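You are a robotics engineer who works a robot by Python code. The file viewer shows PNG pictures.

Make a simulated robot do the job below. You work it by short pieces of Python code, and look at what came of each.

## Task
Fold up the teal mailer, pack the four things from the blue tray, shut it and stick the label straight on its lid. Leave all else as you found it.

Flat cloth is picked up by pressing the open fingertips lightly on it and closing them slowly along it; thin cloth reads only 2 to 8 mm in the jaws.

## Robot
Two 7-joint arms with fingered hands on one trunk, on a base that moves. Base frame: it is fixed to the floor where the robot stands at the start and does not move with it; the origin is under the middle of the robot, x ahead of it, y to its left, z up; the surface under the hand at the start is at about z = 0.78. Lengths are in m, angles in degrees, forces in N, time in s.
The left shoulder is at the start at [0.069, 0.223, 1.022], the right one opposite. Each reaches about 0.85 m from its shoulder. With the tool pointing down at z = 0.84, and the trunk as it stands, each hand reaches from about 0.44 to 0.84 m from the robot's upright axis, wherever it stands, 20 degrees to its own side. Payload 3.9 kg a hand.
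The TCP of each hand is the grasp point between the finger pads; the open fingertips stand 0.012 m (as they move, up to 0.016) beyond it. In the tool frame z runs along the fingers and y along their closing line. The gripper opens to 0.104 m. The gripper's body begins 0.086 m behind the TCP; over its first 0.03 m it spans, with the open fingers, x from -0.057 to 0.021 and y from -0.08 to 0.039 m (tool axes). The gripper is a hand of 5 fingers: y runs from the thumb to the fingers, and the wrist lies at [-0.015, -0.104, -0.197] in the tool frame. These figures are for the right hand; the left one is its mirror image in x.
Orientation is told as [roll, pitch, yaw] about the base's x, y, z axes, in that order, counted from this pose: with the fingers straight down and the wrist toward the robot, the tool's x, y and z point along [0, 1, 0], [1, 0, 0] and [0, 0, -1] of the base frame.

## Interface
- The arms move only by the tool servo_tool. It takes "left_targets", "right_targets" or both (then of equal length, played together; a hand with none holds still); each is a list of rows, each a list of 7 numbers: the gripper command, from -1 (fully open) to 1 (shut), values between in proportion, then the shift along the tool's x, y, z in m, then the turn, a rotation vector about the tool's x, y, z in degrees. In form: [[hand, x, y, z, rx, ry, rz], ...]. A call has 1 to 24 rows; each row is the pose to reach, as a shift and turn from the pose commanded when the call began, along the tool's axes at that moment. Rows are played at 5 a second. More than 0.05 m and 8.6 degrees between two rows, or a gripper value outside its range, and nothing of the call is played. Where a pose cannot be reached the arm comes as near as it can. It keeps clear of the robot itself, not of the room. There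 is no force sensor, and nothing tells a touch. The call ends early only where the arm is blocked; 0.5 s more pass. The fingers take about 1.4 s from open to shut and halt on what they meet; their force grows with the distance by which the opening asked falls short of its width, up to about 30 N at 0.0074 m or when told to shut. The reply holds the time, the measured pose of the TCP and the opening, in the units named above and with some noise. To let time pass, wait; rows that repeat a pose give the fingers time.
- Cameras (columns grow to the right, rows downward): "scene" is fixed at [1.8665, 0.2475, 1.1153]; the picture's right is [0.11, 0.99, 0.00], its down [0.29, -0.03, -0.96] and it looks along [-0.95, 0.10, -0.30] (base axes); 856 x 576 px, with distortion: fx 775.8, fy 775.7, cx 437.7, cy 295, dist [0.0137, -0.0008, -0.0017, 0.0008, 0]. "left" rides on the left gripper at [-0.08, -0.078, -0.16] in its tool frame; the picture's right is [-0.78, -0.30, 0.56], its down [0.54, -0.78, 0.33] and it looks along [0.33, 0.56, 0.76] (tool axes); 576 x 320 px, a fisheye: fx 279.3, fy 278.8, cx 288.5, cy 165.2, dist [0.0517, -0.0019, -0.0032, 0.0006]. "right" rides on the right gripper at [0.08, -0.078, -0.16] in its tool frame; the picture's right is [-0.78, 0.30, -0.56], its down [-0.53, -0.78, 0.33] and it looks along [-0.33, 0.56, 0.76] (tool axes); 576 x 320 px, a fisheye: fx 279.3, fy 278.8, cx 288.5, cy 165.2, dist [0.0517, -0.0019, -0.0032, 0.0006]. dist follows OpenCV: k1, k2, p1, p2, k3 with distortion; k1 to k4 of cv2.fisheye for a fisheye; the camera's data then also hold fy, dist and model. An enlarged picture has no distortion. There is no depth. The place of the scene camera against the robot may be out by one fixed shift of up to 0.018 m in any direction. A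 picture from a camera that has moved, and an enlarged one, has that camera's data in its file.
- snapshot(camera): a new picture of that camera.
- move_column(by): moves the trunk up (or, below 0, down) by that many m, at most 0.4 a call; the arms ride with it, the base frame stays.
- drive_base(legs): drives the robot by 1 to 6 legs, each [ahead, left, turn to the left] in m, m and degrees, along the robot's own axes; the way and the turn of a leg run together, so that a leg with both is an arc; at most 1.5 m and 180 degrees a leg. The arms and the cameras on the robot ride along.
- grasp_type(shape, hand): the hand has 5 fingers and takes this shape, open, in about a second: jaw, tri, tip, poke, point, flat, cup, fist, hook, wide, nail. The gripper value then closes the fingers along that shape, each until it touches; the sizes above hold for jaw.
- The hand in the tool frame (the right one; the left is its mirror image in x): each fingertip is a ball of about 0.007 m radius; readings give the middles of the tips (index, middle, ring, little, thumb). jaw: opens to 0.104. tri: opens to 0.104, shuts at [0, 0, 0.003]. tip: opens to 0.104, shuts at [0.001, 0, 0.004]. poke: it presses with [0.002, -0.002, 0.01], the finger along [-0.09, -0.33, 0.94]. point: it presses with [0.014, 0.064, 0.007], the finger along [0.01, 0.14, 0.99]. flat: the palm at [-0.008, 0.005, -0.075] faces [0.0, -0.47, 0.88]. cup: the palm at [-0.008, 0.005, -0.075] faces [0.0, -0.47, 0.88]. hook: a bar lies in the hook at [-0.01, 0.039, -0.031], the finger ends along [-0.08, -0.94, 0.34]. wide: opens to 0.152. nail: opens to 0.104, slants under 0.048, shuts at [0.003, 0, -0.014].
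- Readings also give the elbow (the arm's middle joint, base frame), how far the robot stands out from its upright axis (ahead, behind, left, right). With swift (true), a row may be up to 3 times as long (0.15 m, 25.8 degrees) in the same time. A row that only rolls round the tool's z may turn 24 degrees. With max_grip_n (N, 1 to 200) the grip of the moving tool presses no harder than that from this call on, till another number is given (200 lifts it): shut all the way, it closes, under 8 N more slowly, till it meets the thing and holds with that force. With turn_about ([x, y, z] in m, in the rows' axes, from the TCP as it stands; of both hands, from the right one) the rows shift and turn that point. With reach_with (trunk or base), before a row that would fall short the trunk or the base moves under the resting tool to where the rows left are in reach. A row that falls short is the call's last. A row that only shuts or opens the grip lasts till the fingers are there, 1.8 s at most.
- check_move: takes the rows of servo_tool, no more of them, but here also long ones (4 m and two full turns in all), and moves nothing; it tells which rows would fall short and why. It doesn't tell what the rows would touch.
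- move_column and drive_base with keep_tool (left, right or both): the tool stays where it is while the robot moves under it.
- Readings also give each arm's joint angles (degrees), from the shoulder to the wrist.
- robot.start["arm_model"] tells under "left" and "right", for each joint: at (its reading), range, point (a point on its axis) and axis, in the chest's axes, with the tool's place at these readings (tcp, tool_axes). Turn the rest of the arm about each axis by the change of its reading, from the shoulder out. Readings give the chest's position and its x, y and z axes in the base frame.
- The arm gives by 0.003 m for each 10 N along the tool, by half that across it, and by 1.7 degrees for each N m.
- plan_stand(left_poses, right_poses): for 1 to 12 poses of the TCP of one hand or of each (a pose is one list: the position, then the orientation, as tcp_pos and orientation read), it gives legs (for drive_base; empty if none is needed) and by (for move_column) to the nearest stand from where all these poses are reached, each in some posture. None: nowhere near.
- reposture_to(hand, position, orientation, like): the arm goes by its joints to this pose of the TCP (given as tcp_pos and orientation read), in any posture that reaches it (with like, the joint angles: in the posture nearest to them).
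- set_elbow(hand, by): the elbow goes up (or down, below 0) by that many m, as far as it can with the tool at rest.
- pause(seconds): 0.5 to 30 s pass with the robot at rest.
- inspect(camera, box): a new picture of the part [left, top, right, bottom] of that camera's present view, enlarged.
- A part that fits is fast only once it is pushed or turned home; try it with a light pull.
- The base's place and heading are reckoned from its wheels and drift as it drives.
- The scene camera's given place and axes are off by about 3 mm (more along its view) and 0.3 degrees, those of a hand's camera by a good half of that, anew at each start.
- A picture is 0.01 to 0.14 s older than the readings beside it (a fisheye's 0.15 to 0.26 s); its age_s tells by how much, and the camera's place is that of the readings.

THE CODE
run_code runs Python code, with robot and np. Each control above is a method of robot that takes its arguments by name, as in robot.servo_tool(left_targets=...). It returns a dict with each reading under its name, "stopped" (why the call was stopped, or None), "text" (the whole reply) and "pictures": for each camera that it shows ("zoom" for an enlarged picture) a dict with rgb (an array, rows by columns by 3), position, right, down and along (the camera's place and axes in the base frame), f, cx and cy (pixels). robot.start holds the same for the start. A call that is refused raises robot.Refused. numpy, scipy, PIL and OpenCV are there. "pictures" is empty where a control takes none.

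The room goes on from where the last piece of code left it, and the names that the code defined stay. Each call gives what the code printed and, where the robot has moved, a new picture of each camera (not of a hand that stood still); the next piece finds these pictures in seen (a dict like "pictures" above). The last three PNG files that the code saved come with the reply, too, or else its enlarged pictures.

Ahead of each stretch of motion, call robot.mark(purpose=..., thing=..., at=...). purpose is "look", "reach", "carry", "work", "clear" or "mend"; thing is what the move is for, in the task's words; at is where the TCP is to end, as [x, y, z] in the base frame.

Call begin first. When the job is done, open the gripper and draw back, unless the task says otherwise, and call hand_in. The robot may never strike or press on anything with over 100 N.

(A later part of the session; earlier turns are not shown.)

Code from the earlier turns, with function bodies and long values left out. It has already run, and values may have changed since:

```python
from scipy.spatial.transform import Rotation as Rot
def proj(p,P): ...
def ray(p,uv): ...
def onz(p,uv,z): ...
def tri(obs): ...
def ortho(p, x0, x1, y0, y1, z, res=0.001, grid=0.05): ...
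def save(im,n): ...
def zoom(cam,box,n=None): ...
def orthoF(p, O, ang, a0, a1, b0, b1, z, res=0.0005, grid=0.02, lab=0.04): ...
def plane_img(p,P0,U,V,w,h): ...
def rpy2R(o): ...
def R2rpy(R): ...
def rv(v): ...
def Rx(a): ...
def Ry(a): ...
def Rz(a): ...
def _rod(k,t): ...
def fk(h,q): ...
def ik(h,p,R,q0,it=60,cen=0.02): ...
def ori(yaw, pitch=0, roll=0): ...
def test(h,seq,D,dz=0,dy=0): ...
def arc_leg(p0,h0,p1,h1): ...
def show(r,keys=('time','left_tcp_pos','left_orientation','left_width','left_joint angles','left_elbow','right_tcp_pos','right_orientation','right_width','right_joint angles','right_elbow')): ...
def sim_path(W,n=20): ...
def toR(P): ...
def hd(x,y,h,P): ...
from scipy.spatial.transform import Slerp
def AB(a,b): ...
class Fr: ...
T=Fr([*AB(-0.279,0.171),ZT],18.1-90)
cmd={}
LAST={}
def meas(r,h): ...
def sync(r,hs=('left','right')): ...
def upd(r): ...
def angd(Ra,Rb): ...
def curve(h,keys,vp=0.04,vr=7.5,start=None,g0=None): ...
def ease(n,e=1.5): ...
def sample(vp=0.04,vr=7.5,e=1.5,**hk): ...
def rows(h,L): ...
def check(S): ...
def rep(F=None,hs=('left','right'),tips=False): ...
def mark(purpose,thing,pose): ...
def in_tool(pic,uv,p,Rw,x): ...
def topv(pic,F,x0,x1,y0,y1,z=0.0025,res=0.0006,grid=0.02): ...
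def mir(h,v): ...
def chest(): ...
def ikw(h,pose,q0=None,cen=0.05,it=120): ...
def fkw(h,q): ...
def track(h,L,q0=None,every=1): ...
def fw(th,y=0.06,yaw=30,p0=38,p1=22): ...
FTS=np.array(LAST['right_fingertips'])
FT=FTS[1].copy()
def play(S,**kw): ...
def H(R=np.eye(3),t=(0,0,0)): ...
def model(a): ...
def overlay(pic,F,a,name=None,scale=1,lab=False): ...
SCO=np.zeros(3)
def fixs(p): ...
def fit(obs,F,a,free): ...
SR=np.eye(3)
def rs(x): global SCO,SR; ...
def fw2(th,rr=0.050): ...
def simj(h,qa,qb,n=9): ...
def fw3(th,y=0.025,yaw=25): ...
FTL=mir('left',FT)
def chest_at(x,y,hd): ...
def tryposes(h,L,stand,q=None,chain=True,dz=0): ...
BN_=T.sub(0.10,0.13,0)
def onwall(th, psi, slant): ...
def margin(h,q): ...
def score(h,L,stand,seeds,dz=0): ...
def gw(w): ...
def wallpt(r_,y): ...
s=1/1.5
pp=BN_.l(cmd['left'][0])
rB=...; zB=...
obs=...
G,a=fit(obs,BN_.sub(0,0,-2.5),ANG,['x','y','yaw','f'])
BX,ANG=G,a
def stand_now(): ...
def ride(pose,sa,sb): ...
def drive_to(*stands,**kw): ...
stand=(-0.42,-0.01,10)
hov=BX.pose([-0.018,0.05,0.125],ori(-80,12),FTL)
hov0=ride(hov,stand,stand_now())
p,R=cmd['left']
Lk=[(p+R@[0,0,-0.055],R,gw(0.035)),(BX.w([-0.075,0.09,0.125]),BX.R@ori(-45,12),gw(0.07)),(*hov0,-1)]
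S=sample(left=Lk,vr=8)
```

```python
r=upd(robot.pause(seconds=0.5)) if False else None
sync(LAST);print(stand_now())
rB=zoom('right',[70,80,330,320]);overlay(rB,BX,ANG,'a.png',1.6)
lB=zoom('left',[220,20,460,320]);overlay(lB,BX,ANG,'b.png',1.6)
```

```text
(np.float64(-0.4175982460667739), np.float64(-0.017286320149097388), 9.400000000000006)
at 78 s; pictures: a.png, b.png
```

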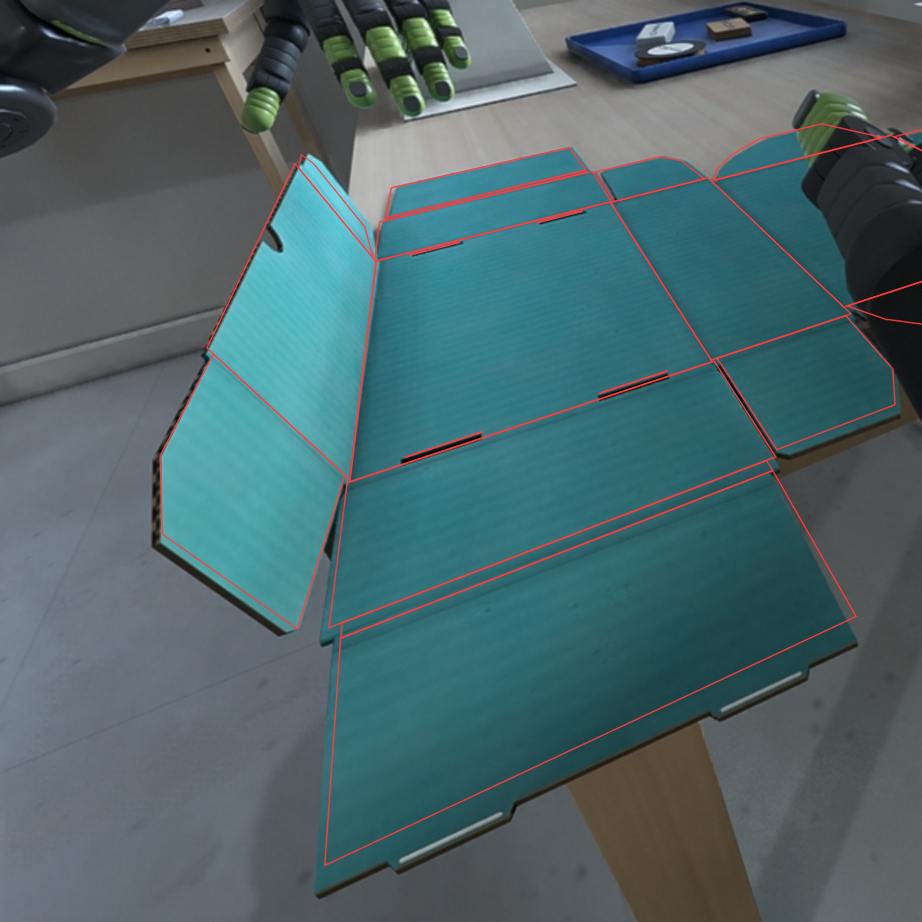

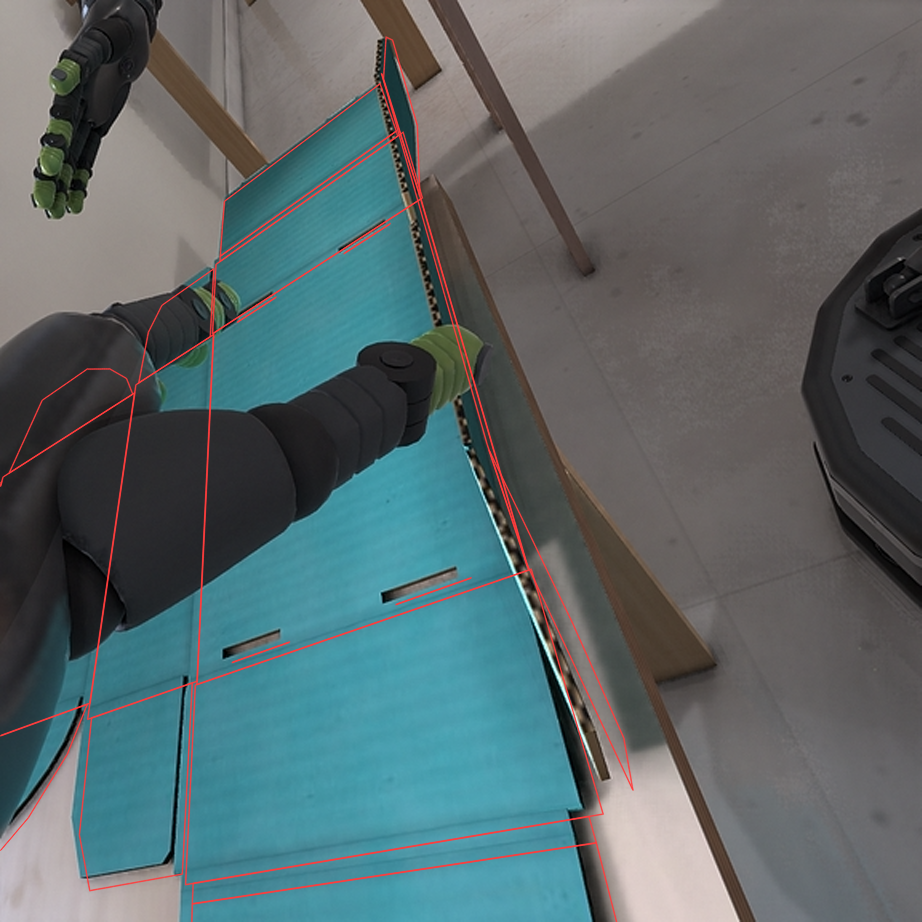

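```python
def rereg(G,Gold):
    global T,SR,SCO
    Q=G.R@Gold.R.T;t=G.o-Q@Gold.o
    T=Fr(Q@T.o+t,T.yaw+G.yaw-Gold.yaw);SR=Q@SR;SCO=Q@SCO+t
G=BX.sub(0.0015,-0.002,0);rereg(G,BX);BX=G
RHL=ori(-90,17)
Lk=[BX.pose([-0.012,0.04,0.075],ori(-89,15),FTL),BX.pose([-0.014,0.028,0.02],RHL,FTL),BX.pose([-0.014,0.024,-0.012],RHL,FTL)]
Rk=[BX.pose([0.205,-0.225,0.04],ori(62,30,75),FT),BX.pose([0.225,-0.205,-0.036],ori(62,30,90),FT),BX.pose([0.245,-0.139,-0.036],ori(62,30,90),FT)]
S=sample(left=Lk,right=Rk,vp=0.03,e=2)
track('right',S['right'],every=4)
if check(S):
    mark('reach','teal mailer lid',Rk[-1]);play(S,max_grip_n=200);rep(tips=True)
```

```text
0 [ 71.  61. -64.  82. 148. -56. -32.] err 0.000 0.0 elb [-0.12 -0.47  0.16] wr [ 0.16 -0.35  0.14]
  4 [ 62.  46. -52.  57. 152. -68. -20.] err 0.000 0.0 elb [-0.09 -0.41  0.1 ] wr [ 0.2  -0.36  0.04]
  8 [ 67.  22. -42.  20. 141. -82. -20.] err 0.000 0.0 elb [-0.04 -0.28  0.07] wr [ 0.24 -0.29 -0.04]
  9 [ 68.  19. -40.  17. 138. -82. -21.] err 0.000 0.0 elb [-0.04 -0.27  0.08] wr [ 0.24 -0.28 -0.04]
check(10 rows): every row is in reach
left t 81.8 tcp [-22.5 119.8 -55.3] dev mm [ 2.  -0.5  5.8] deg 3.3 w 0.0961 q [ 61  35 -39  67 107 -90 -83] elb [-0.21  0.43  0.07]
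   tips [[-34.8, 37.9, 5.3], [-11.8, 25.8, 4.9], [10.5, 35.4, 5.2], [31.9, 61.7, 5.2], [-63.2, 82.4, 7.4]]
right t 81.8 tcp [ 143.6 -179.4  -26.2] dev mm [-1.1  0.1 -0.7] deg 0.2 w 0.0 q [ 67  20 -40  20 139 -81 -20] elb [-0.04 -0.28  0.07]
   tips [[234.5, -147.3, -14.8], [243.5, -139.3, -36.9], [239.4, -147.2, -59.5], [227.1, -168.8, -81.2], [215.4, -189.0, 14.7]]
at 82 s; pictures: scene, right, left
```

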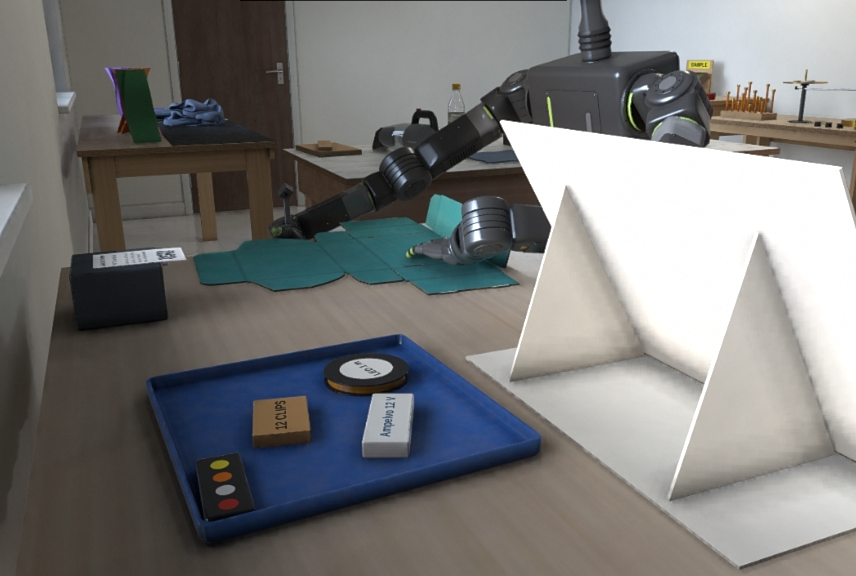

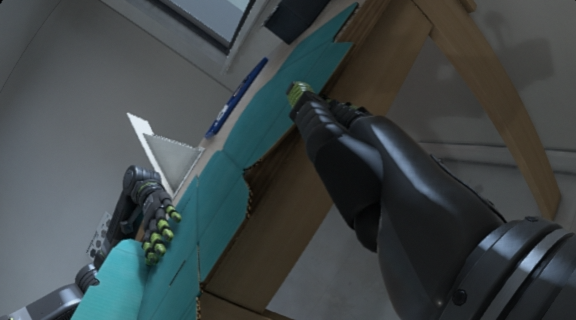

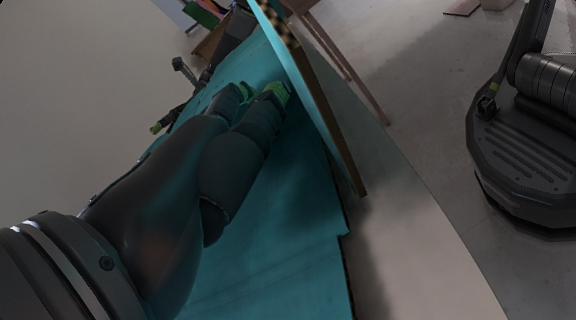

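```python
FI=FTS[0]
def slerp(Ra,Rb,u): return Slerp([0,1],Rot.from_matrix([Ra,Rb]))(u).as_matrix()
Ra,Rb=ori(62,30,90),onwall(95,20,0)
pts=[(0.234,-0.146,0.0),(0.229,-0.144,0.03),(0.222,-0.142,0.057),(0.199,-0.14,0.096),(0.163,-0.138,0.127),(0.124,-0.135,0.145),(0.092,-0.132,0.151)]
Rk=[BX.pose(p,slerp(Ra,Rb,u),FI) for p,u in zip(pts,[0,0.1,0.2,0.4,0.62,0.83,1])]
S=sample(right=Rk,vp=0.022,e=2)
pl=BX.pose([-0.014,0.024,-0.019],RHL,FTL);S['left']=[(*pl,-1.)]*len(S['right'])
if check(S):
    mark('work','teal mailer back wall',Rk[-1]);play(S);rep(tips=True)
    zB=fixs(zoom('scene',[220,60,540,300]));overlay(zB,BX,dict(ANG,b=72,lid=25),'c.png')
```

```text
check(13 rows): every row is in reach
left t 84.9 tcp [-21.5 117.2 -51.9] dev mm [ 3.  -3.2 16.2] deg 5.4 w 0.0 q [ 61  34 -38  66 109 -91 -85] elb [-0.2   0.43  0.07]
   tips [[-35.4, 38.2, 7.8], [-12.4, 25.2, 7.7], [9.6, 36.0, 6.9], [31.8, 60.1, 11.1], [-63.4, 81.2, 12.1]]
right t 84.9 tcp [  27.5 -203.1  160.9] dev mm [ 1.5 -0.5  1.6] deg 0.7 w 0.0 q [ 77  40 -46  70 130 -89  21] elb [-0.05 -0.38  0.15]
   tips [[104.0, -132.2, 155.8], [102.7, -130.3, 129.4], [102.7, -146.5, 111.2], [102.6, -177.2, 99.3], [92.1, -166.6, 198.1]]
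at 85 s; pictures: scene, right, left, c.png
```

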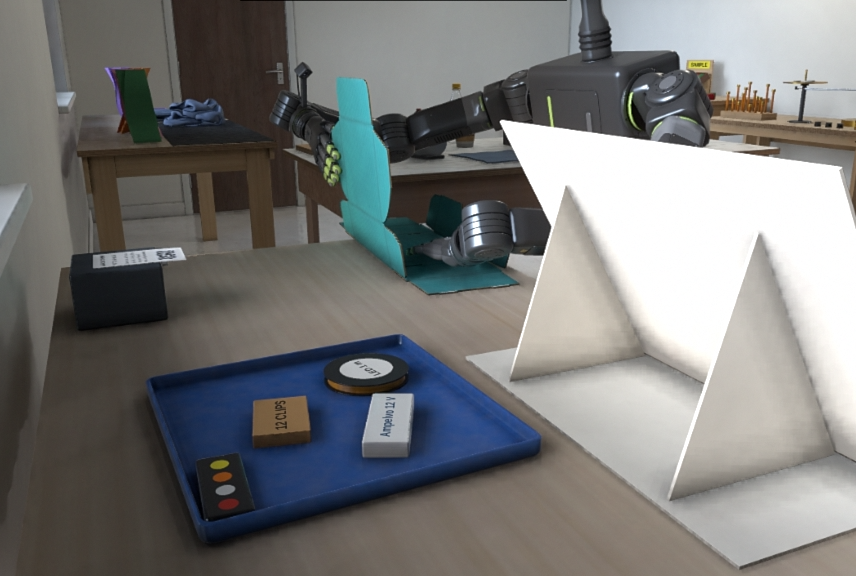

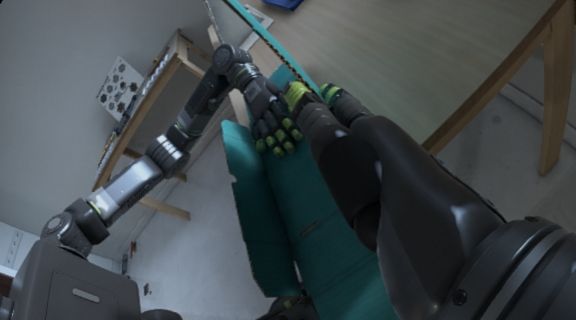

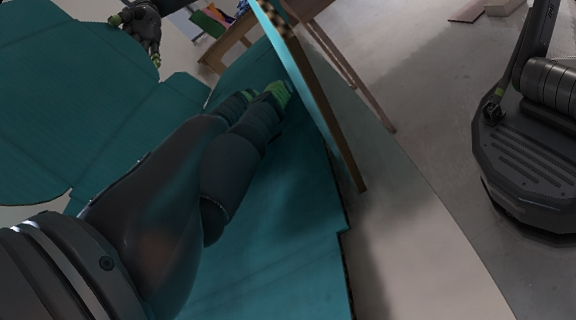

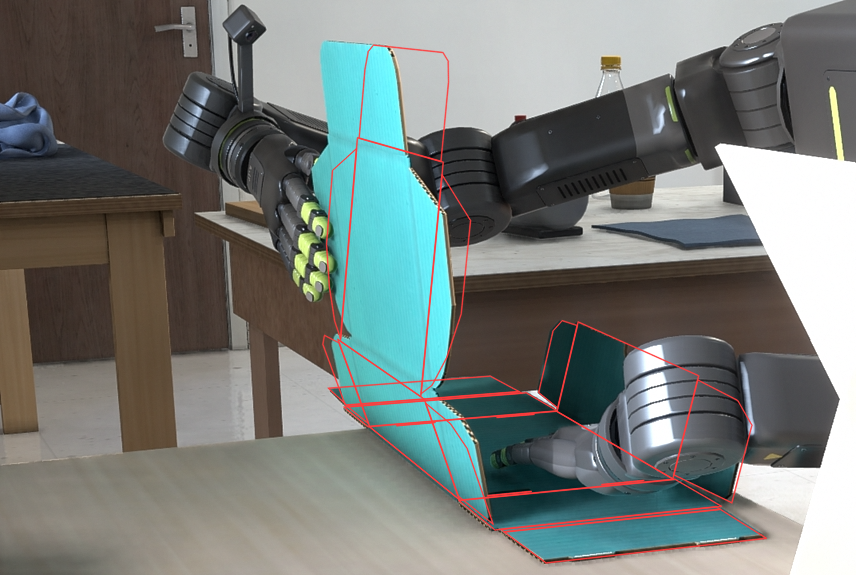

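```python
zoom('right',[230,20,400,170],'a.png')
lz=zoom('left',[60,0,230,130]);overlay(lz,BX,dict(ANG,b=72,lid=16),'b.png')
zB=fixs(zoom('scene',[280,100,400,200]));overlay(zB,BX,dict(ANG,b=72,lid=16),'c.png')
```

```text
at 85 s; pictures: a.png, b.png, c.png
```

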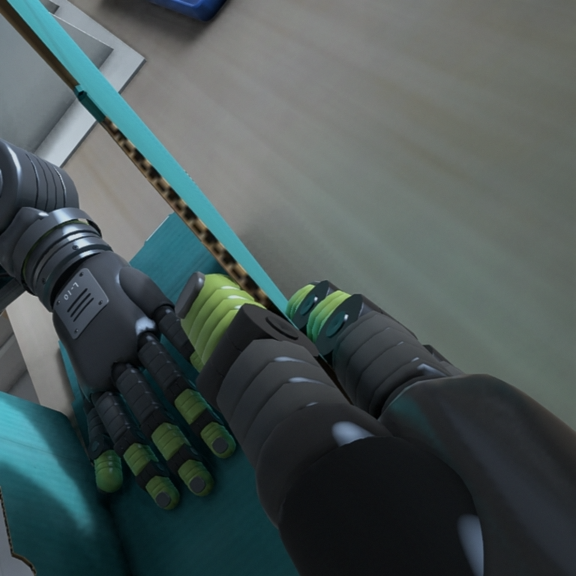

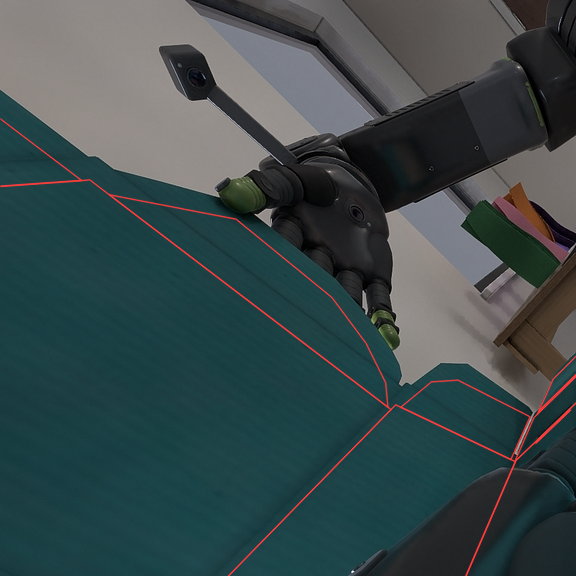

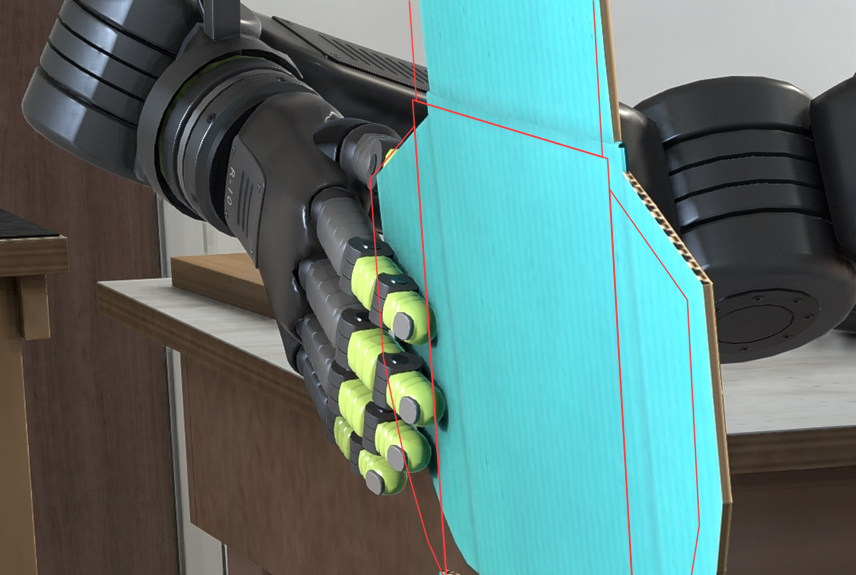

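```python
def bw(th,y,r_=0.075,d=0.009,thh=None,psi=22,sl=8):
    t=np.radians(th)
    return BX.pose([0.079+r_*np.cos(t)+d*np.sin(t),y,0.00125+r_*np.sin(t)-d*np.cos(t)],onwall(th if thh is None else thh,psi,sl),FT)
print(BX.l(cmd['right'][0]+cmd['right'][1]@FT))
Rk=[BX.pose([0.094,-0.150,0.131],onwall(91,20,0),FT),BX.pose([0.094,-0.150,0.131],onwall(79,20,0),FT),BX.pose([0.090,-0.10,0.122],onwall(80,22,2),FT),BX.pose([0.083,-0.06,0.098],onwall(88,22,5),FT),
    bw(105,-0.045,0.08,thh=100),bw(120,-0.04,0.077,thh=116),bw(135,-0.04,thh=130),bw(148,-0.04,thh=141)]
S=sample(right=Rk,vp=0.018,vr=6,e=2)
track('right',S['right'],every=4)
if check(S):
    mark('work','teal mailer back wall',Rk[-1]);play(S);rep(tips=True)
    zB=fixs(zoom('scene',[300,120,560,300]));overlay(zB,BX,dict(ANG,b=135,lid=10),'c.png')
```

```text
[ 0.09856171 -0.12832265  0.1272633 ]
  0 [ 76.  40. -46.  69. 131. -91.  22.] err 0.000 0.0 elb [-0.05 -0.38  0.14] wr [ 0.22 -0.27  0.22]
  4 [ 77.  37. -44.  60. 135. -98.  32.] err 0.000 0.0 elb [-0.04 -0.36  0.14] wr [ 0.24 -0.28  0.21]
  8 [ 78.  28. -45.  59. 127. -95.  28.] err 0.000 0.0 elb [-0.02 -0.32  0.13] wr [ 0.25 -0.2   0.2 ]
  12 [ 73.  30. -46.  73. 117. -87.  18.] err 0.000 0.0 elb [-0.04 -0.33  0.11] wr [ 0.2  -0.16  0.19]
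  16 [ 66.  37. -47.  95. 104. -73.  13.] err 0.000 0.0 elb [-0.06 -0.37  0.1 ] wr [ 0.13 -0.16  0.19]
  19 [ 62.  41. -48. 104.  94. -65.  10.] err 0.000 0.0 elb [-0.08 -0.39  0.09] wr [ 0.09 -0.15  0.18]
check(20 rows): every row is in reach
left t 89.8 tcp [-25.4 123.9 -54.9] dev mm [-0.9  3.5 13.2] deg 7.6 w 0.0961 q [ 60  35 -37  64 110 -91 -86] elb [-0.21  0.43  0.07]
   tips [[-35.3, 46.6, 6.8], [-13.6, 35.8, 6.4], [8.5, 46.4, 7.1], [28.9, 71.3, 10.6], [-65.2, 90.5, 9.7]]
right t 89.8 tcp [ -45.  -127.7   49.8] dev mm [ 5.2 -6.6 18. ] deg 7.2 w 0.0 q [ 64  48 -52 108  99 -54   8] elb [-0.09 -0.42  0.11]
   tips [[9.5, -54.0, 99.6], [29.2, -52.9, 79.5], [41.4, -70.3, 68.3], [51.4, -101.0, 60.2], [-21.9, -89.0, 118.2]]
at 90 s; pictures: scene, right, left, c.png
```

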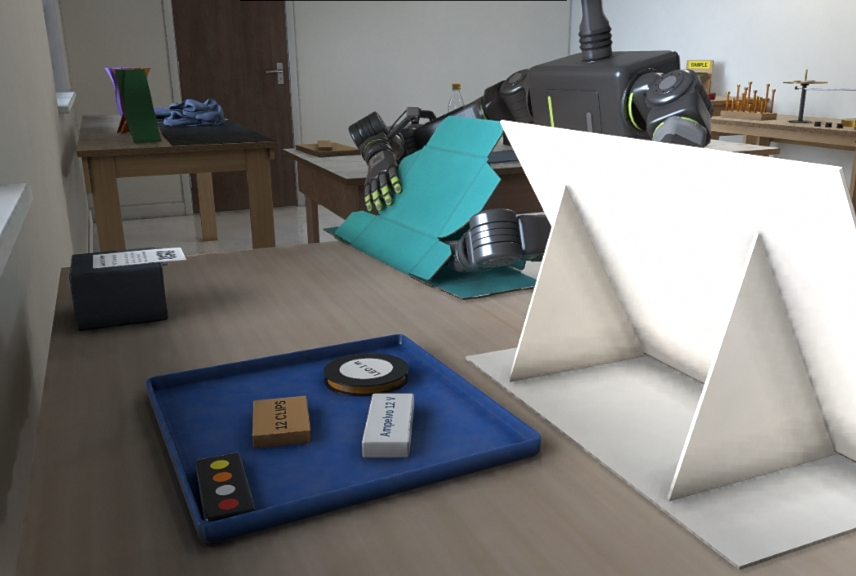

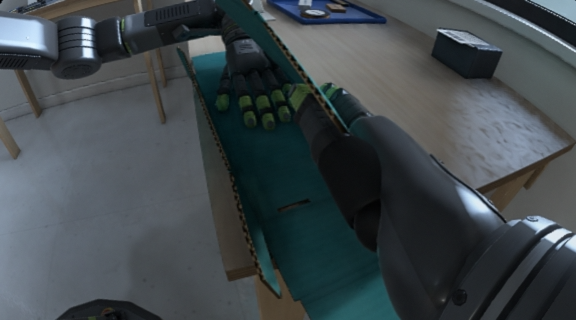

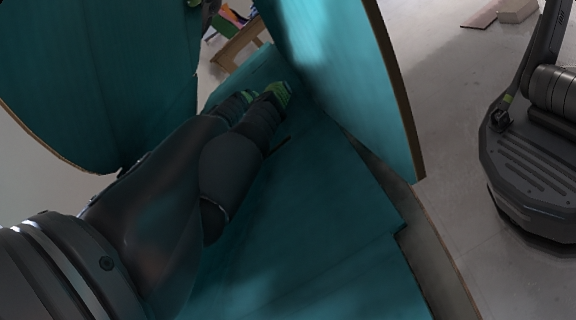

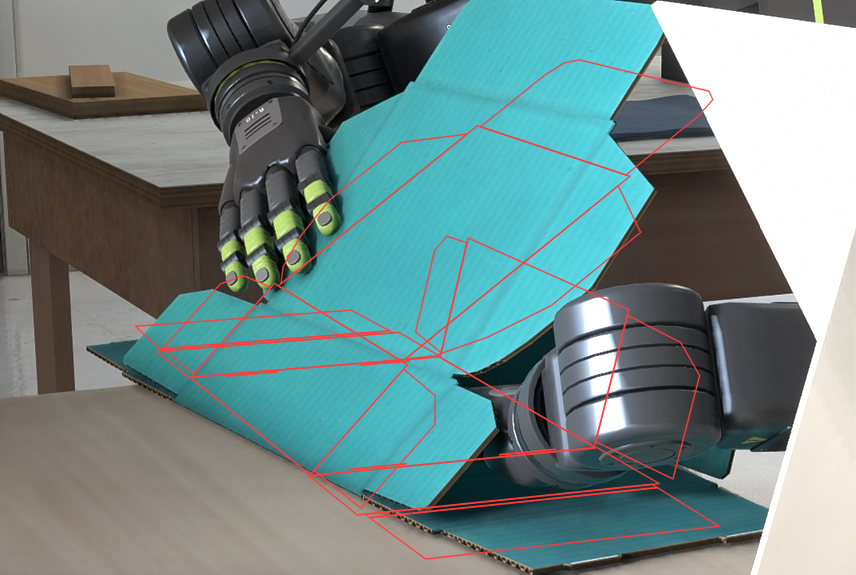

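```python
obs=[(zB,(86,347),'ir',2),(zB,(529,573),'il',1),(zB,(427,509),'ebl',1),(zB,(498,428),'ebl',2),(zB,(455,375),'b',2),(zB,(612,121),'lid',2),(zB,(654,188),'dl',4),(zB,(413,82),'lid',1),(zB,(124,359),'ebr',1),(zB,(178,296),'ebr',2),(zB,(176,397),'base',1),(zB,(700,548),'il',(1,2))]
G,a=fit(obs,BX.sub(0,0.05,10),dict(ANG,b=135,lid=0,sr=-3),['x','y','yaw','b','lid','dl','ebl','ebr'])
overlay(zB,G,a,'c.png')
rB=zoom('right',[150,10,450,310]);overlay(rB,G,a,'a.png',1.5)
lB=zoom('left',[100,0,450,320]);overlay(lB,G,a,'b.png',1.5)
```

```text
fit {'x': -0.5, 'y': -22.9, 'yaw': -1.7, 'b': 1.3, 'lid': -7.3, 'dl': -0.5, 'ebl': -5.7, 'ebr': -4.5} -> {'b': 136.3, 'lid': -7.3, 'dl': -0.5, 'ebl': -5.7, 'ebr': -4.5} T [0.1019 0.1575] 5.9 res [-0.2  5.5  0.3 -0.6 -0.7  1.9 -0.2 -0.9 -0.   0.7  1.   0.6  0.  -0.
 -0.8 -0.9 -0.2  0.4  2.2 -2.3 -0.9 -1.6 -2.4]
at 90 s; pictures: c.png, a.png, b.png
```

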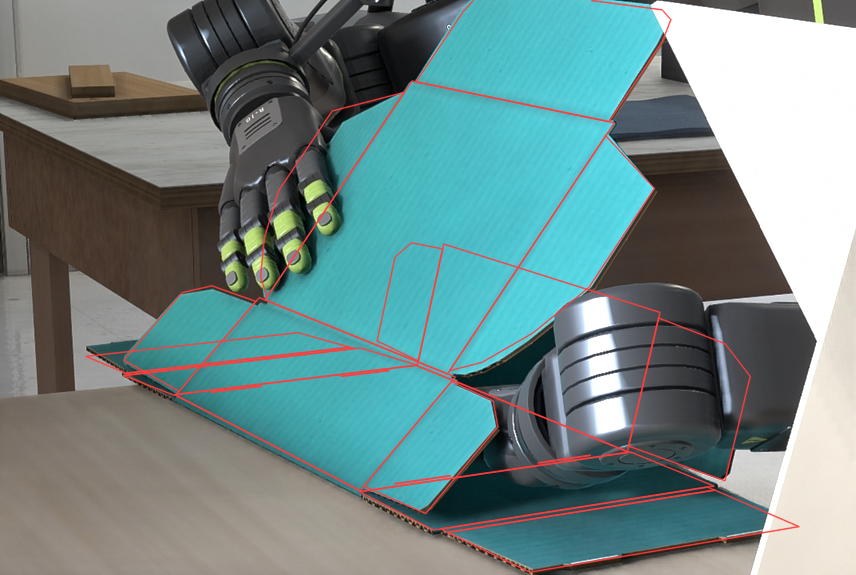

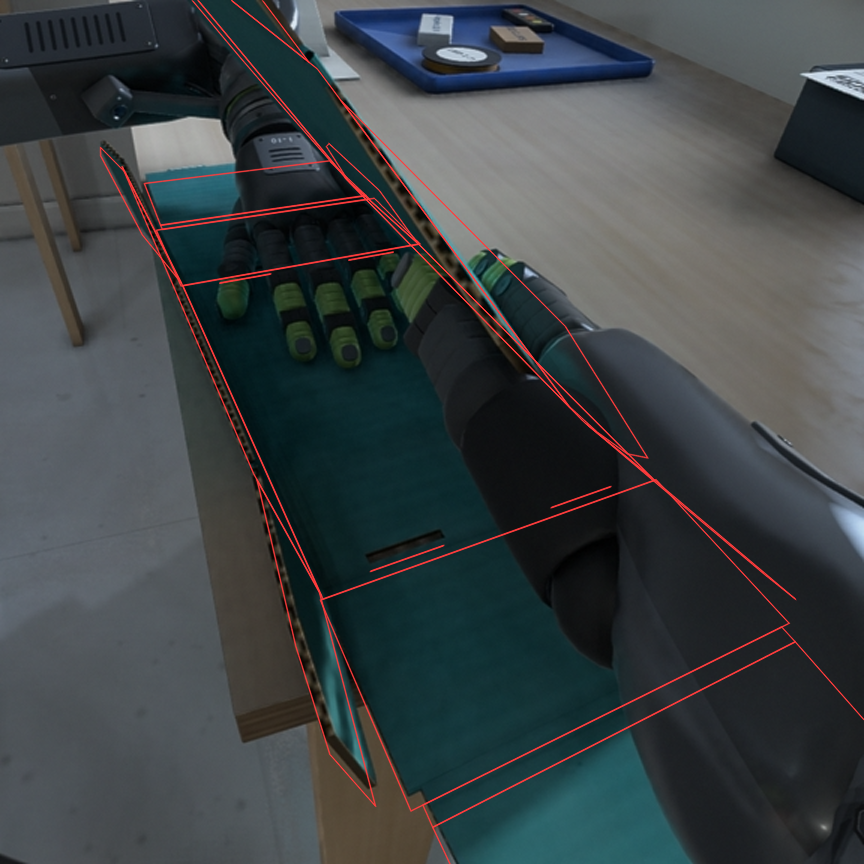

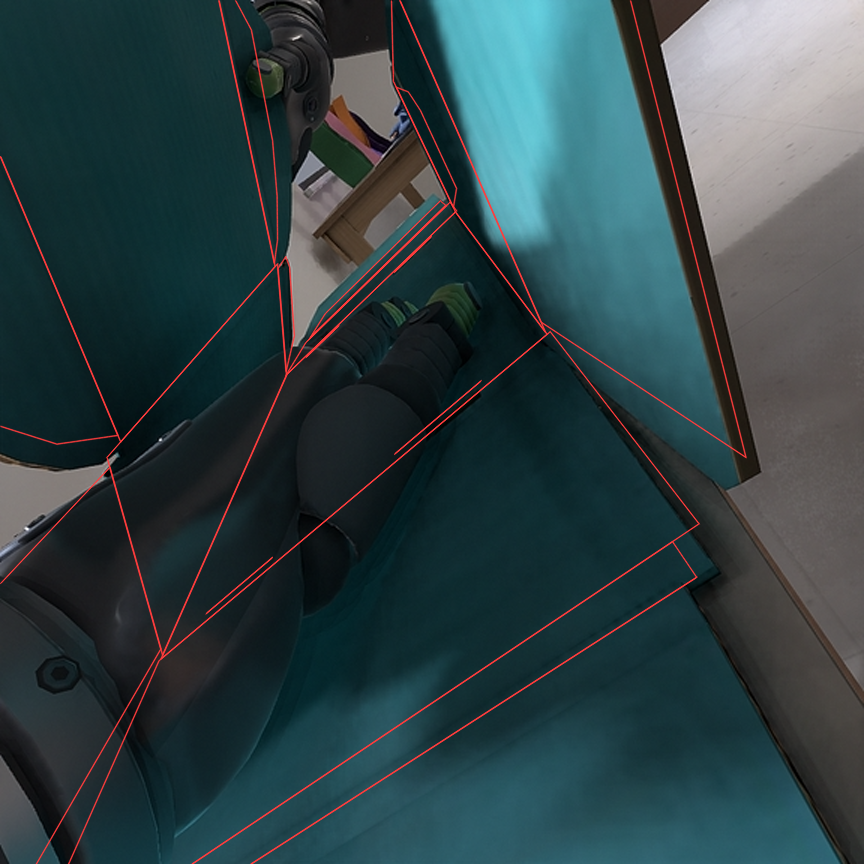

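```python
BXo=BX;BX=G
print(BX.l(cmd['right'][0]+cmd['right'][1]@FT))
Rk=[bw(135,-0.092,0.085,thh=134,psi=25),bw(118,-0.105,0.093,thh=118,psi=24),bw(98,-0.12,0.10,thh=100,psi=22),bw(80,-0.14,0.11,thh=86,psi=22,sl=4),bw(70,-0.175,0.11,thh=84,psi=22,sl=4),
    BX.pose([0.135,-0.225,0.085],onwall(110,18,8),FT),BX.pose([0.135,-0.21,0.04],ori(83,8,10),FT)]
S=sample(right=Rk,vp=0.025,vr=8,e=2)
track('right',S['right'],every=4)
if check(S):
    mark('clear','teal mailer back wall',Rk[-1]);play(S);rep(tips=True)
    zB=fixs(zoom('scene',[270,70,560,310]));overlay(zB,BX,dict(ANG,b=72,lid=0),'c.png')
```

```text
[ 0.0067772  -0.06911013  0.04862638]
  0 [ 68.  43. -55. 102. 101. -63.   7.] err 0.000 0.0 elb [-0.07 -0.4   0.11] wr [ 0.1  -0.16  0.18]
  4 [ 80.  33. -54.  71. 120. -89.   5.] err 0.000 0.0 elb [-0.03 -0.35  0.15] wr [ 0.21 -0.18  0.22]
  8 [  99.   15. -100.   14.  162. -113.    0.] err 0.022 6.1 elb [ 0.01 -0.24  0.22] wr [ 0.31 -0.22  0.2 ]
  9 [ 101.   17. -111.   14.  162. -113.   -2.] err 0.054 16.4 elb [ 0.   -0.25  0.23] wr [ 0.31 -0.24  0.2 ]
  10 [ 102.   20. -113.   15.  162. -113.   -6.] err 0.056 16.5 elb [ 0.   -0.27  0.23] wr [ 0.31 -0.26  0.21]
  11 [ 102.   21. -117.   15.  162. -113.  -16.] err 0.056 16.6 elb [ 0.   -0.27  0.23] wr [ 0.3  -0.28  0.21]
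  12 [ 101.   21. -120.   12.  162. -113.  -26.] err 0.055 16.4 elb [ 0.   -0.27  0.23] wr [ 0.3  -0.29  0.2 ]
  13 [  99.   21. -105.   10.  162. -113.  -33.] err 0.026 3.2 elb [ 0.   -0.27  0.22] wr [ 0.3 -0.3  0.2]
  14 [ 100.   26. -103.   23.  158. -105.  -38.] err 0.030 2.6 elb [-0.   -0.3   0.23] wr [ 0.3  -0.29  0.2 ]
  15 [  99.   26.  -98.   23.  151. -103.  -44.] err 0.027 1.8 elb [-0.   -0.3   0.22] wr [ 0.3  -0.29  0.2 ]
  16 [  98.   26.  -93.   23.  144. -101.  -51.] err 0.020 1.5 elb [-0.   -0.3   0.22] wr [ 0.3  -0.28  0.2 ]
  17 [  97.   24.  -87.   21.  137. -100.  -58.] err 0.013 0.8 elb [-0.   -0.29  0.22] wr [ 0.3  -0.28  0.2 ]
  20 [ 93.  30. -79.  34. 126. -86. -72.] err 0.000 0.0 elb [-0.01 -0.32  0.2 ] wr [ 0.29 -0.27  0.19]
  21 [ 92.  31. -78.  37. 125. -85. -73.] err 0.000 0.0 elb [-0.01 -0.33  0.2 ] wr [ 0.28 -0.27  0.18]
check(22 rows): right hand would fall short: row 9, 10, 11, 12, 13, 14, 15, 16, 17, 18, 19, 20, 21, 22 (row 9: joint 6 at its end (1 is at the shoulder); short by 0.014 m and 4.0 degrees; another posture of the arm reaches the last pose; with reach_with the robot looks for a place from which the rows are in reach)
at 90 s; pictures: scene
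```

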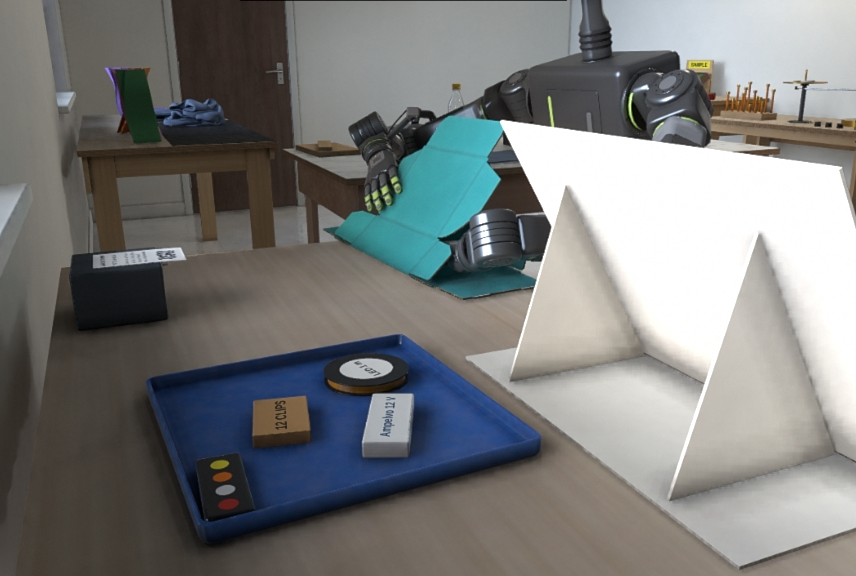

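```python
Rk=[bw(135,-0.095,0.085,thh=136,psi=25),bw(118,-0.112,0.095,thh=122,psi=24,sl=6),bw(100,-0.132,0.108,thh=110,psi=22,sl=2),bw(86,-0.16,0.115,thh=106,psi=20,sl=-2),
    BX.pose([0.112,-0.215,0.095],onwall(120,20,0),FT),BX.pose([0.135,-0.21,0.04],ori(76,10,10),FT)]
S=sample(right=Rk,vp=0.025,vr=8,e=2)
track('right',S['right'],every=4)
if check(S):
    mark('clear','teal mailer back wall',Rk[-1]);play(S);rep(tips=True)
    zB=fixs(zoom('scene',[270,70,560,310]));overlay(zB,BX,dict(ANG,b=72,lid=0),'c.png')
```

```text
0 [ 68.  43. -55. 102. 101. -62.   7.] err 0.000 0.0 elb [-0.08 -0.4   0.11] wr [ 0.1  -0.16  0.18]
  4 [ 78.  37. -52.  77. 119. -85.   4.] err 0.000 0.0 elb [-0.04 -0.36  0.14] wr [ 0.2  -0.19  0.22]
  8 [ 82.  34. -49.  53. 124. -97.  -3.] err 0.000 0.0 elb [-0.03 -0.35  0.16] wr [ 0.26 -0.27  0.21]
  12 [ 82.  35. -49.  49. 114. -95. -31.] err 0.000 0.0 elb [-0.03 -0.35  0.16] wr [ 0.26 -0.29  0.2 ]
  16 [ 79.  35. -50.  53. 105. -84. -56.] err 0.000 0.0 elb [-0.04 -0.36  0.14] wr [ 0.25 -0.28  0.18]
  17 [ 78.  35. -50.  54. 104. -83. -58.] err 0.000 0.0 elb [-0.04 -0.36  0.14] wr [ 0.25 -0.28  0.18]
check(18 rows): every row is in reach
left t 94.6 tcp [-13.   89.5 -51.2] dev mm [ 1.3 -6.5 16.9] deg 5.1 w 0.0961 q [ 61  34 -39  66 108 -91 -85] elb [-0.2   0.42  0.07]
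   tips [[-39.5, 12.8, 7.4], [-18.6, -1.5, 7.0], [5.0, 4.5, 7.5], [30.7, 24.4, 11.5], [-60.2, 61.0, 11.5]]
right t 94.6 tcp [  94.8 -303.5    7.3] dev mm [0.7 1.1 1.9] deg 0.3 w 0.096 q [ 78  36 -50  55 105 -82 -58] elb [-0.04 -0.36  0.14]
   tips [[112.8, -215.3, 49.3], [135.8, -209.4, 42.8], [154.5, -223.7, 41.4], [172.3, -251.7, 45.0], [76.7, -249.2, 69.7]]
at 95 s; pictures: scene, right, left, c.png
```

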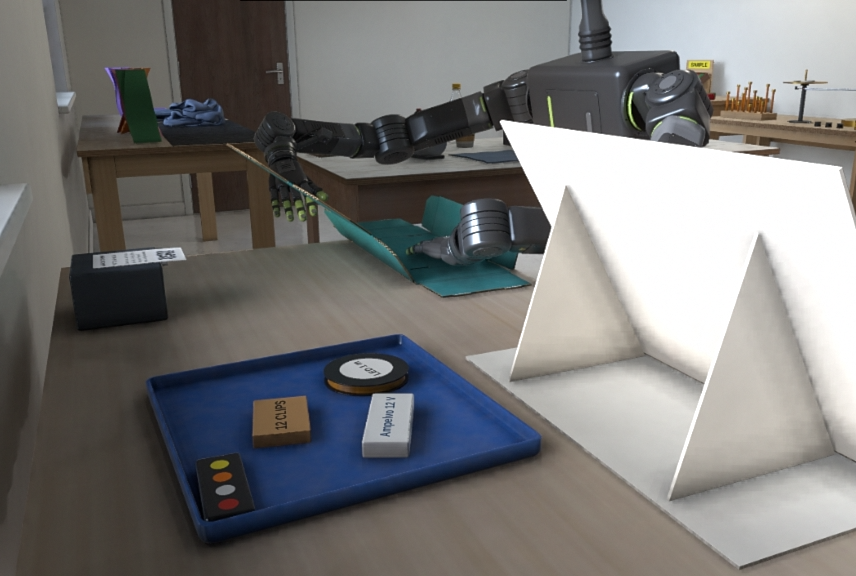

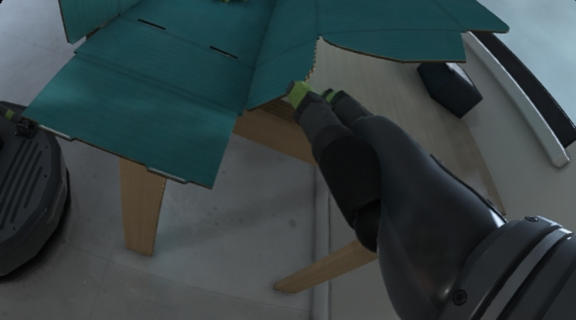

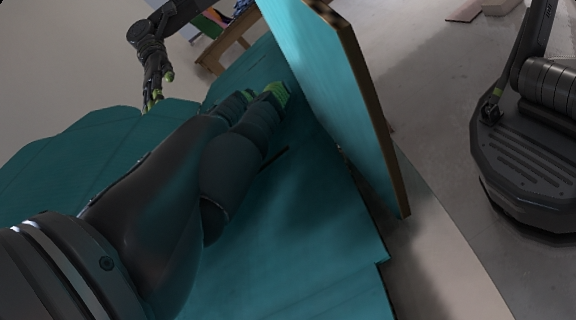

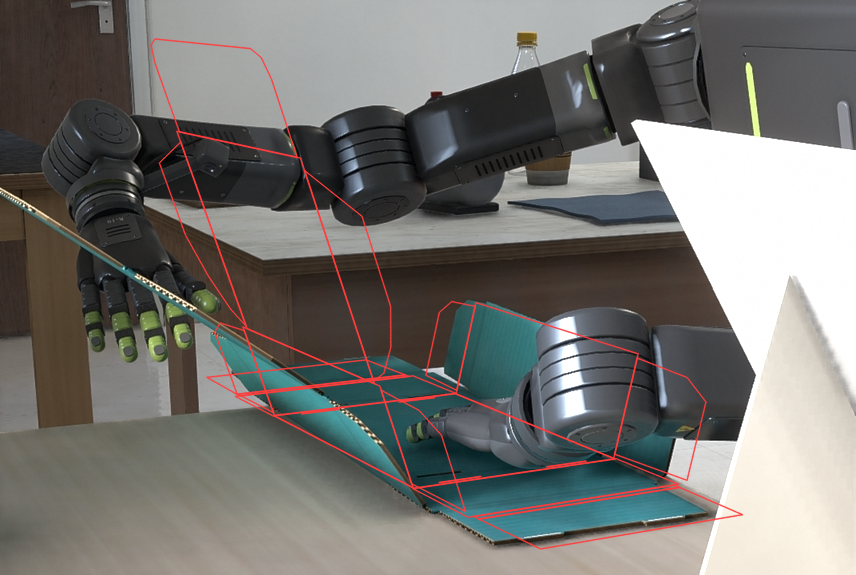

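```python
rB=zoom('right',[0,0,520,200],'a.png')
zC=fixs(zoom('scene',[210,120,540,320],'b.png'))
rC=zoom('right',[130,0,370,130],'c.png')
```

```text
at 95 s; pictures: a.png, b.png, c.png
```

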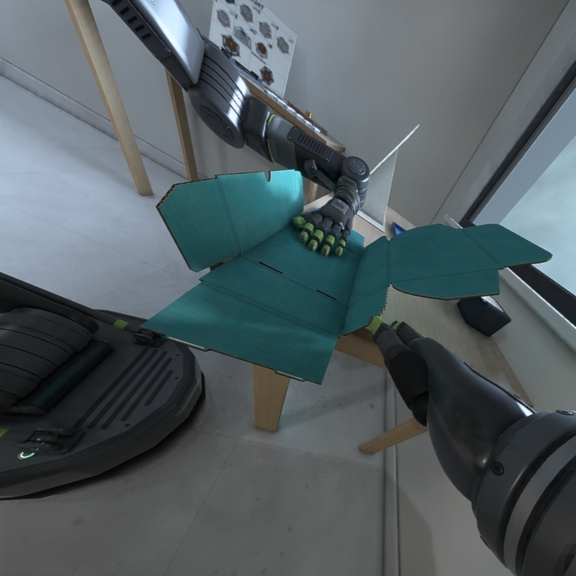

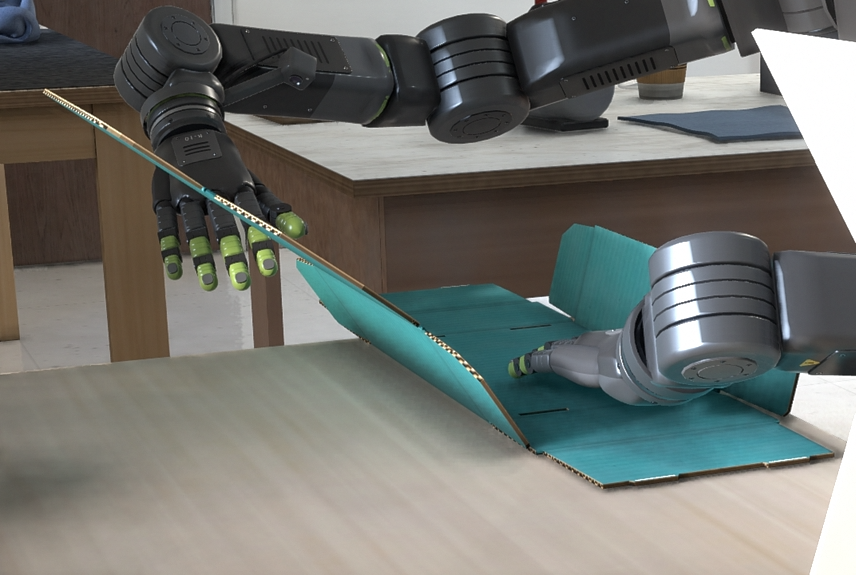

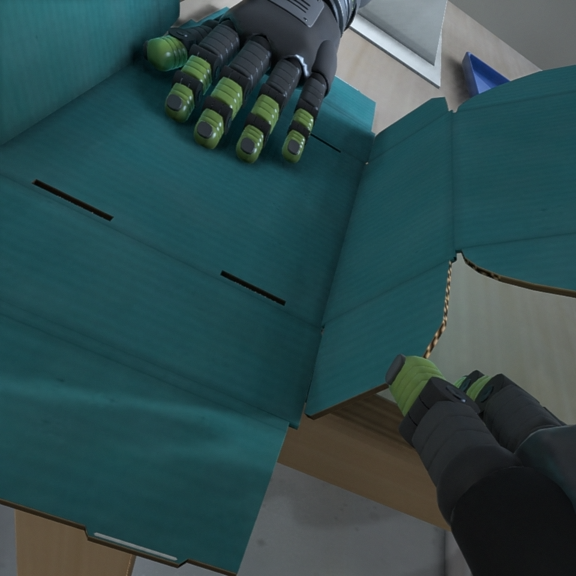

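```python
obs=[(zC,(604,487),'il',1),(zC,(833,456),'il',2),(zC,(519,415),'slotlb',1),(zC,(567,409),'slotlb',0),(zC,(595,226),'f',2),(zC,(203,190),'lid',2),
(rC,(35,182),'slotrf',0),(rC,(112,219),'slotrf',1),(rC,(222,273),'slotrb',0),(rC,(285,304),'slotrb',1),(rC,(324,326),'base',1),(rC,(455,260),'b',1),(rC,(452,112),'b',2),(rC,(309,416),'ebr',1),(rC,(237,574),'ir',2),
(rB,(499,294),'dr',4),(rB,(498,269),'lid',1),(rB,(140,327),'ir',1),(rB,(157,206),'efr',2),(rB,(215,175),'f',2),(rB,(552,257),'tuck',2)]
G,a=fit(obs,BX.sub(0,-0.02,-4),dict(ANG,b=50,lid=-15,sr=-3),['x','y','yaw','f','b','lid','dr','ebr','efr','sr','tuck'])
overlay(zC,G,a,'c.png');overlay(rB,G,a,'a.png',1.5)
```

```text
fit {'x': -2.3, 'y': 10.1, 'yaw': -1.2, 'f': 0.1, 'b': 5.1, 'lid': -3.9, 'dr': 1.6, 'ebr': -1.3, 'efr': -1.1, 'sr': 2.2, 'tuck': 1.6} -> {'f': 75.9, 'b': 55.1, 'lid': -18.9, 'dr': 1.6, 'ebr': -1.3, 'efr': -9.1, 'sr': -0.8, 'tuck': 1.6} T [0.1013 0.1477] 0.7 res [-1.8  1.6  0.6  1.7  0.3  0.9 -0.2  1.3  1.2 -1.2  1.3  0.   0.3  1.1
 -0.2  1.1  0.1  0.9 -0.5  0.5 -1.7  1.  -0.1  0.7 -1.4  1.1 -1.5  1.3
  1.4 -0.4 -1.8 -0.2  2.1  0.9  2.1  0.5  0.2  0.8  1.4  0.2 -2.2 -0.1]
at 95 s; pictures: c.png, a.png
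```

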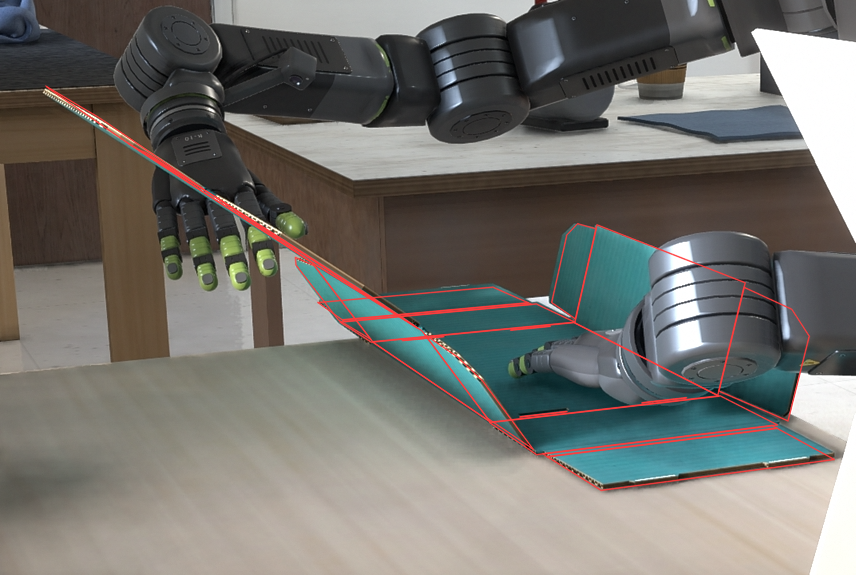

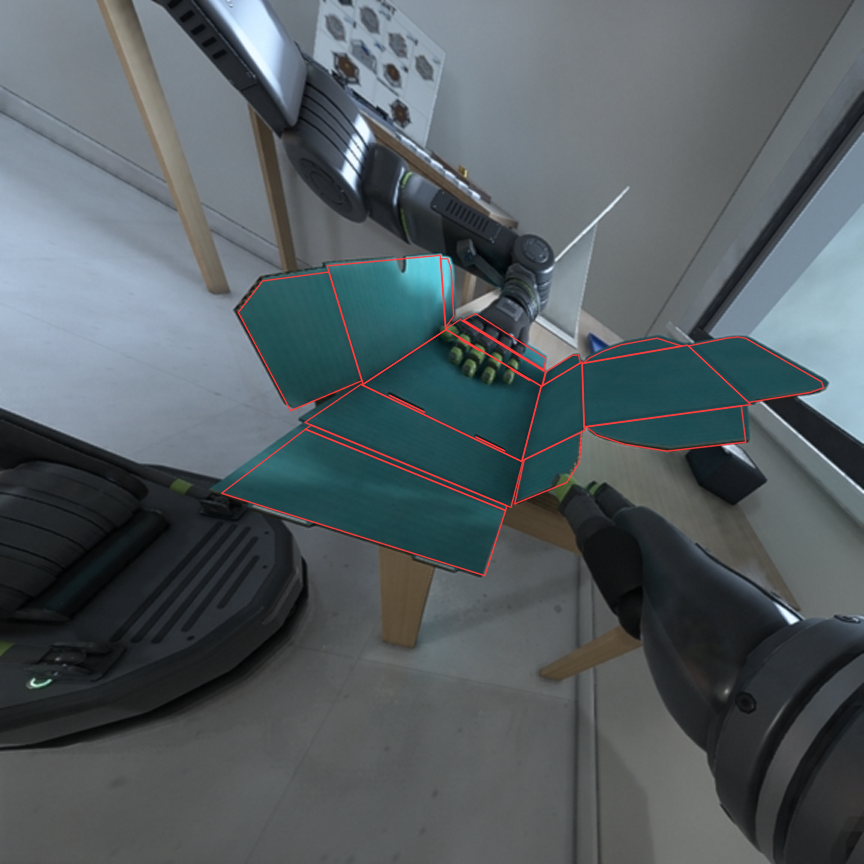

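```python
BX,ANG=G,a
print(BX.l(cmd['right'][0]+cmd['right'][1]@FT))
Rk=[BX.pose([0.195,-0.207,0.07],ori(72,18,10),FI),BX.pose([0.215,-0.19,0.092],ori(70,25,10),FI),BX.pose([0.212,-0.150,0.098],ori(70,25,10),FI)]
arc=[(0.19,0.125),(0.153,0.153),(0.095,0.170),(0.038,0.164),(-0.003,0.142),(-0.030,0.113)]
Rk+=[BX.pose([x,-0.150,z],ori(yw,pt,rl),FI) for (x,z),yw,pt,rl in zip(arc,[71,73,76,78,80,80],[25,25,24,22,20,20],[10,12,20,30,40,45])]
S=sample(right=Rk,vp=0.025,vr=8,e=2)
track('right',S['right'],every=5)
print([round(float(BX.l(k[0]+k[1]@FTS[4])[1]),3) for k in S['right']])
if check(S):
    mark('work','teal mailer lid',Rk[-1]);play(S);rep(tips=True)
    zB=fixs(zoom('scene',[300,120,560,310]));overlay(zB,BX,dict(ANG,b=110,lid=48),'c.png')
```

```text
[ 0.15430024 -0.18699045  0.04      ]
  0 [ 79.  35. -50.  52. 105. -82. -59.] err 0.000 0.0 elb [-0.04 -0.36  0.14] wr [ 0.26 -0.28  0.18]
  5 [ 78.  29. -43.  48. 106. -68. -55.] err 0.000 0.0 elb [-0.03 -0.32  0.13] wr [ 0.27 -0.25  0.17]
  10 [ 74.  40. -40.  75. 110. -73. -34.] err 0.000 0.0 elb [-0.05 -0.38  0.13] wr [ 0.2  -0.26  0.24]
  15 [ 64.  47. -38.  92. 120. -77. -17.] err 0.000 0.0 elb [-0.09 -0.42  0.11] wr [ 0.15 -0.26  0.21]
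  18 [ 55.  49. -37.  97. 123. -75. -15.] err 0.000 0.0 elb [-0.12 -0.43  0.09] wr [ 0.12 -0.26  0.16]
[-0.235, -0.238, -0.241, -0.229, -0.203, -0.183, -0.184, -0.184, -0.185, -0.186, -0.187, -0.188, -0.189, -0.189, -0.19, -0.191, -0.191, -0.192, -0.192]
check(19 rows): every row is in reach
left t 98.8 tcp [-20.7  98.1 -51.4] dev mm [ 1.6 -6.  16.7] deg 4.9 w 0.0961 q [ 61  34 -39  66 108 -91 -85] elb [-0.2   0.43  0.07]
   tips [[-39.8, 19.2, 7.1], [-16.9, 6.8, 6.9], [5.4, 15.1, 7.1], [29.0, 37.3, 11.1], [-64.9, 65.1, 11.4]]
right t 98.8 tcp [ -74.5 -222.2   70.4] dev mm [-2.   2.8  1.8] deg 0.4 w 0.096 q [ 60  53 -45  98 128 -70 -18] elb [-0.12 -0.44  0.11]
   tips [[-28.0, -146.7, 121.8], [-11.5, -138.7, 103.1], [1.3, -151.3, 87.8], [15.7, -177.9, 73.8], [-52.1, -188.6, 144.8]]
at 99 s; pictures: scene, right, c.png
```

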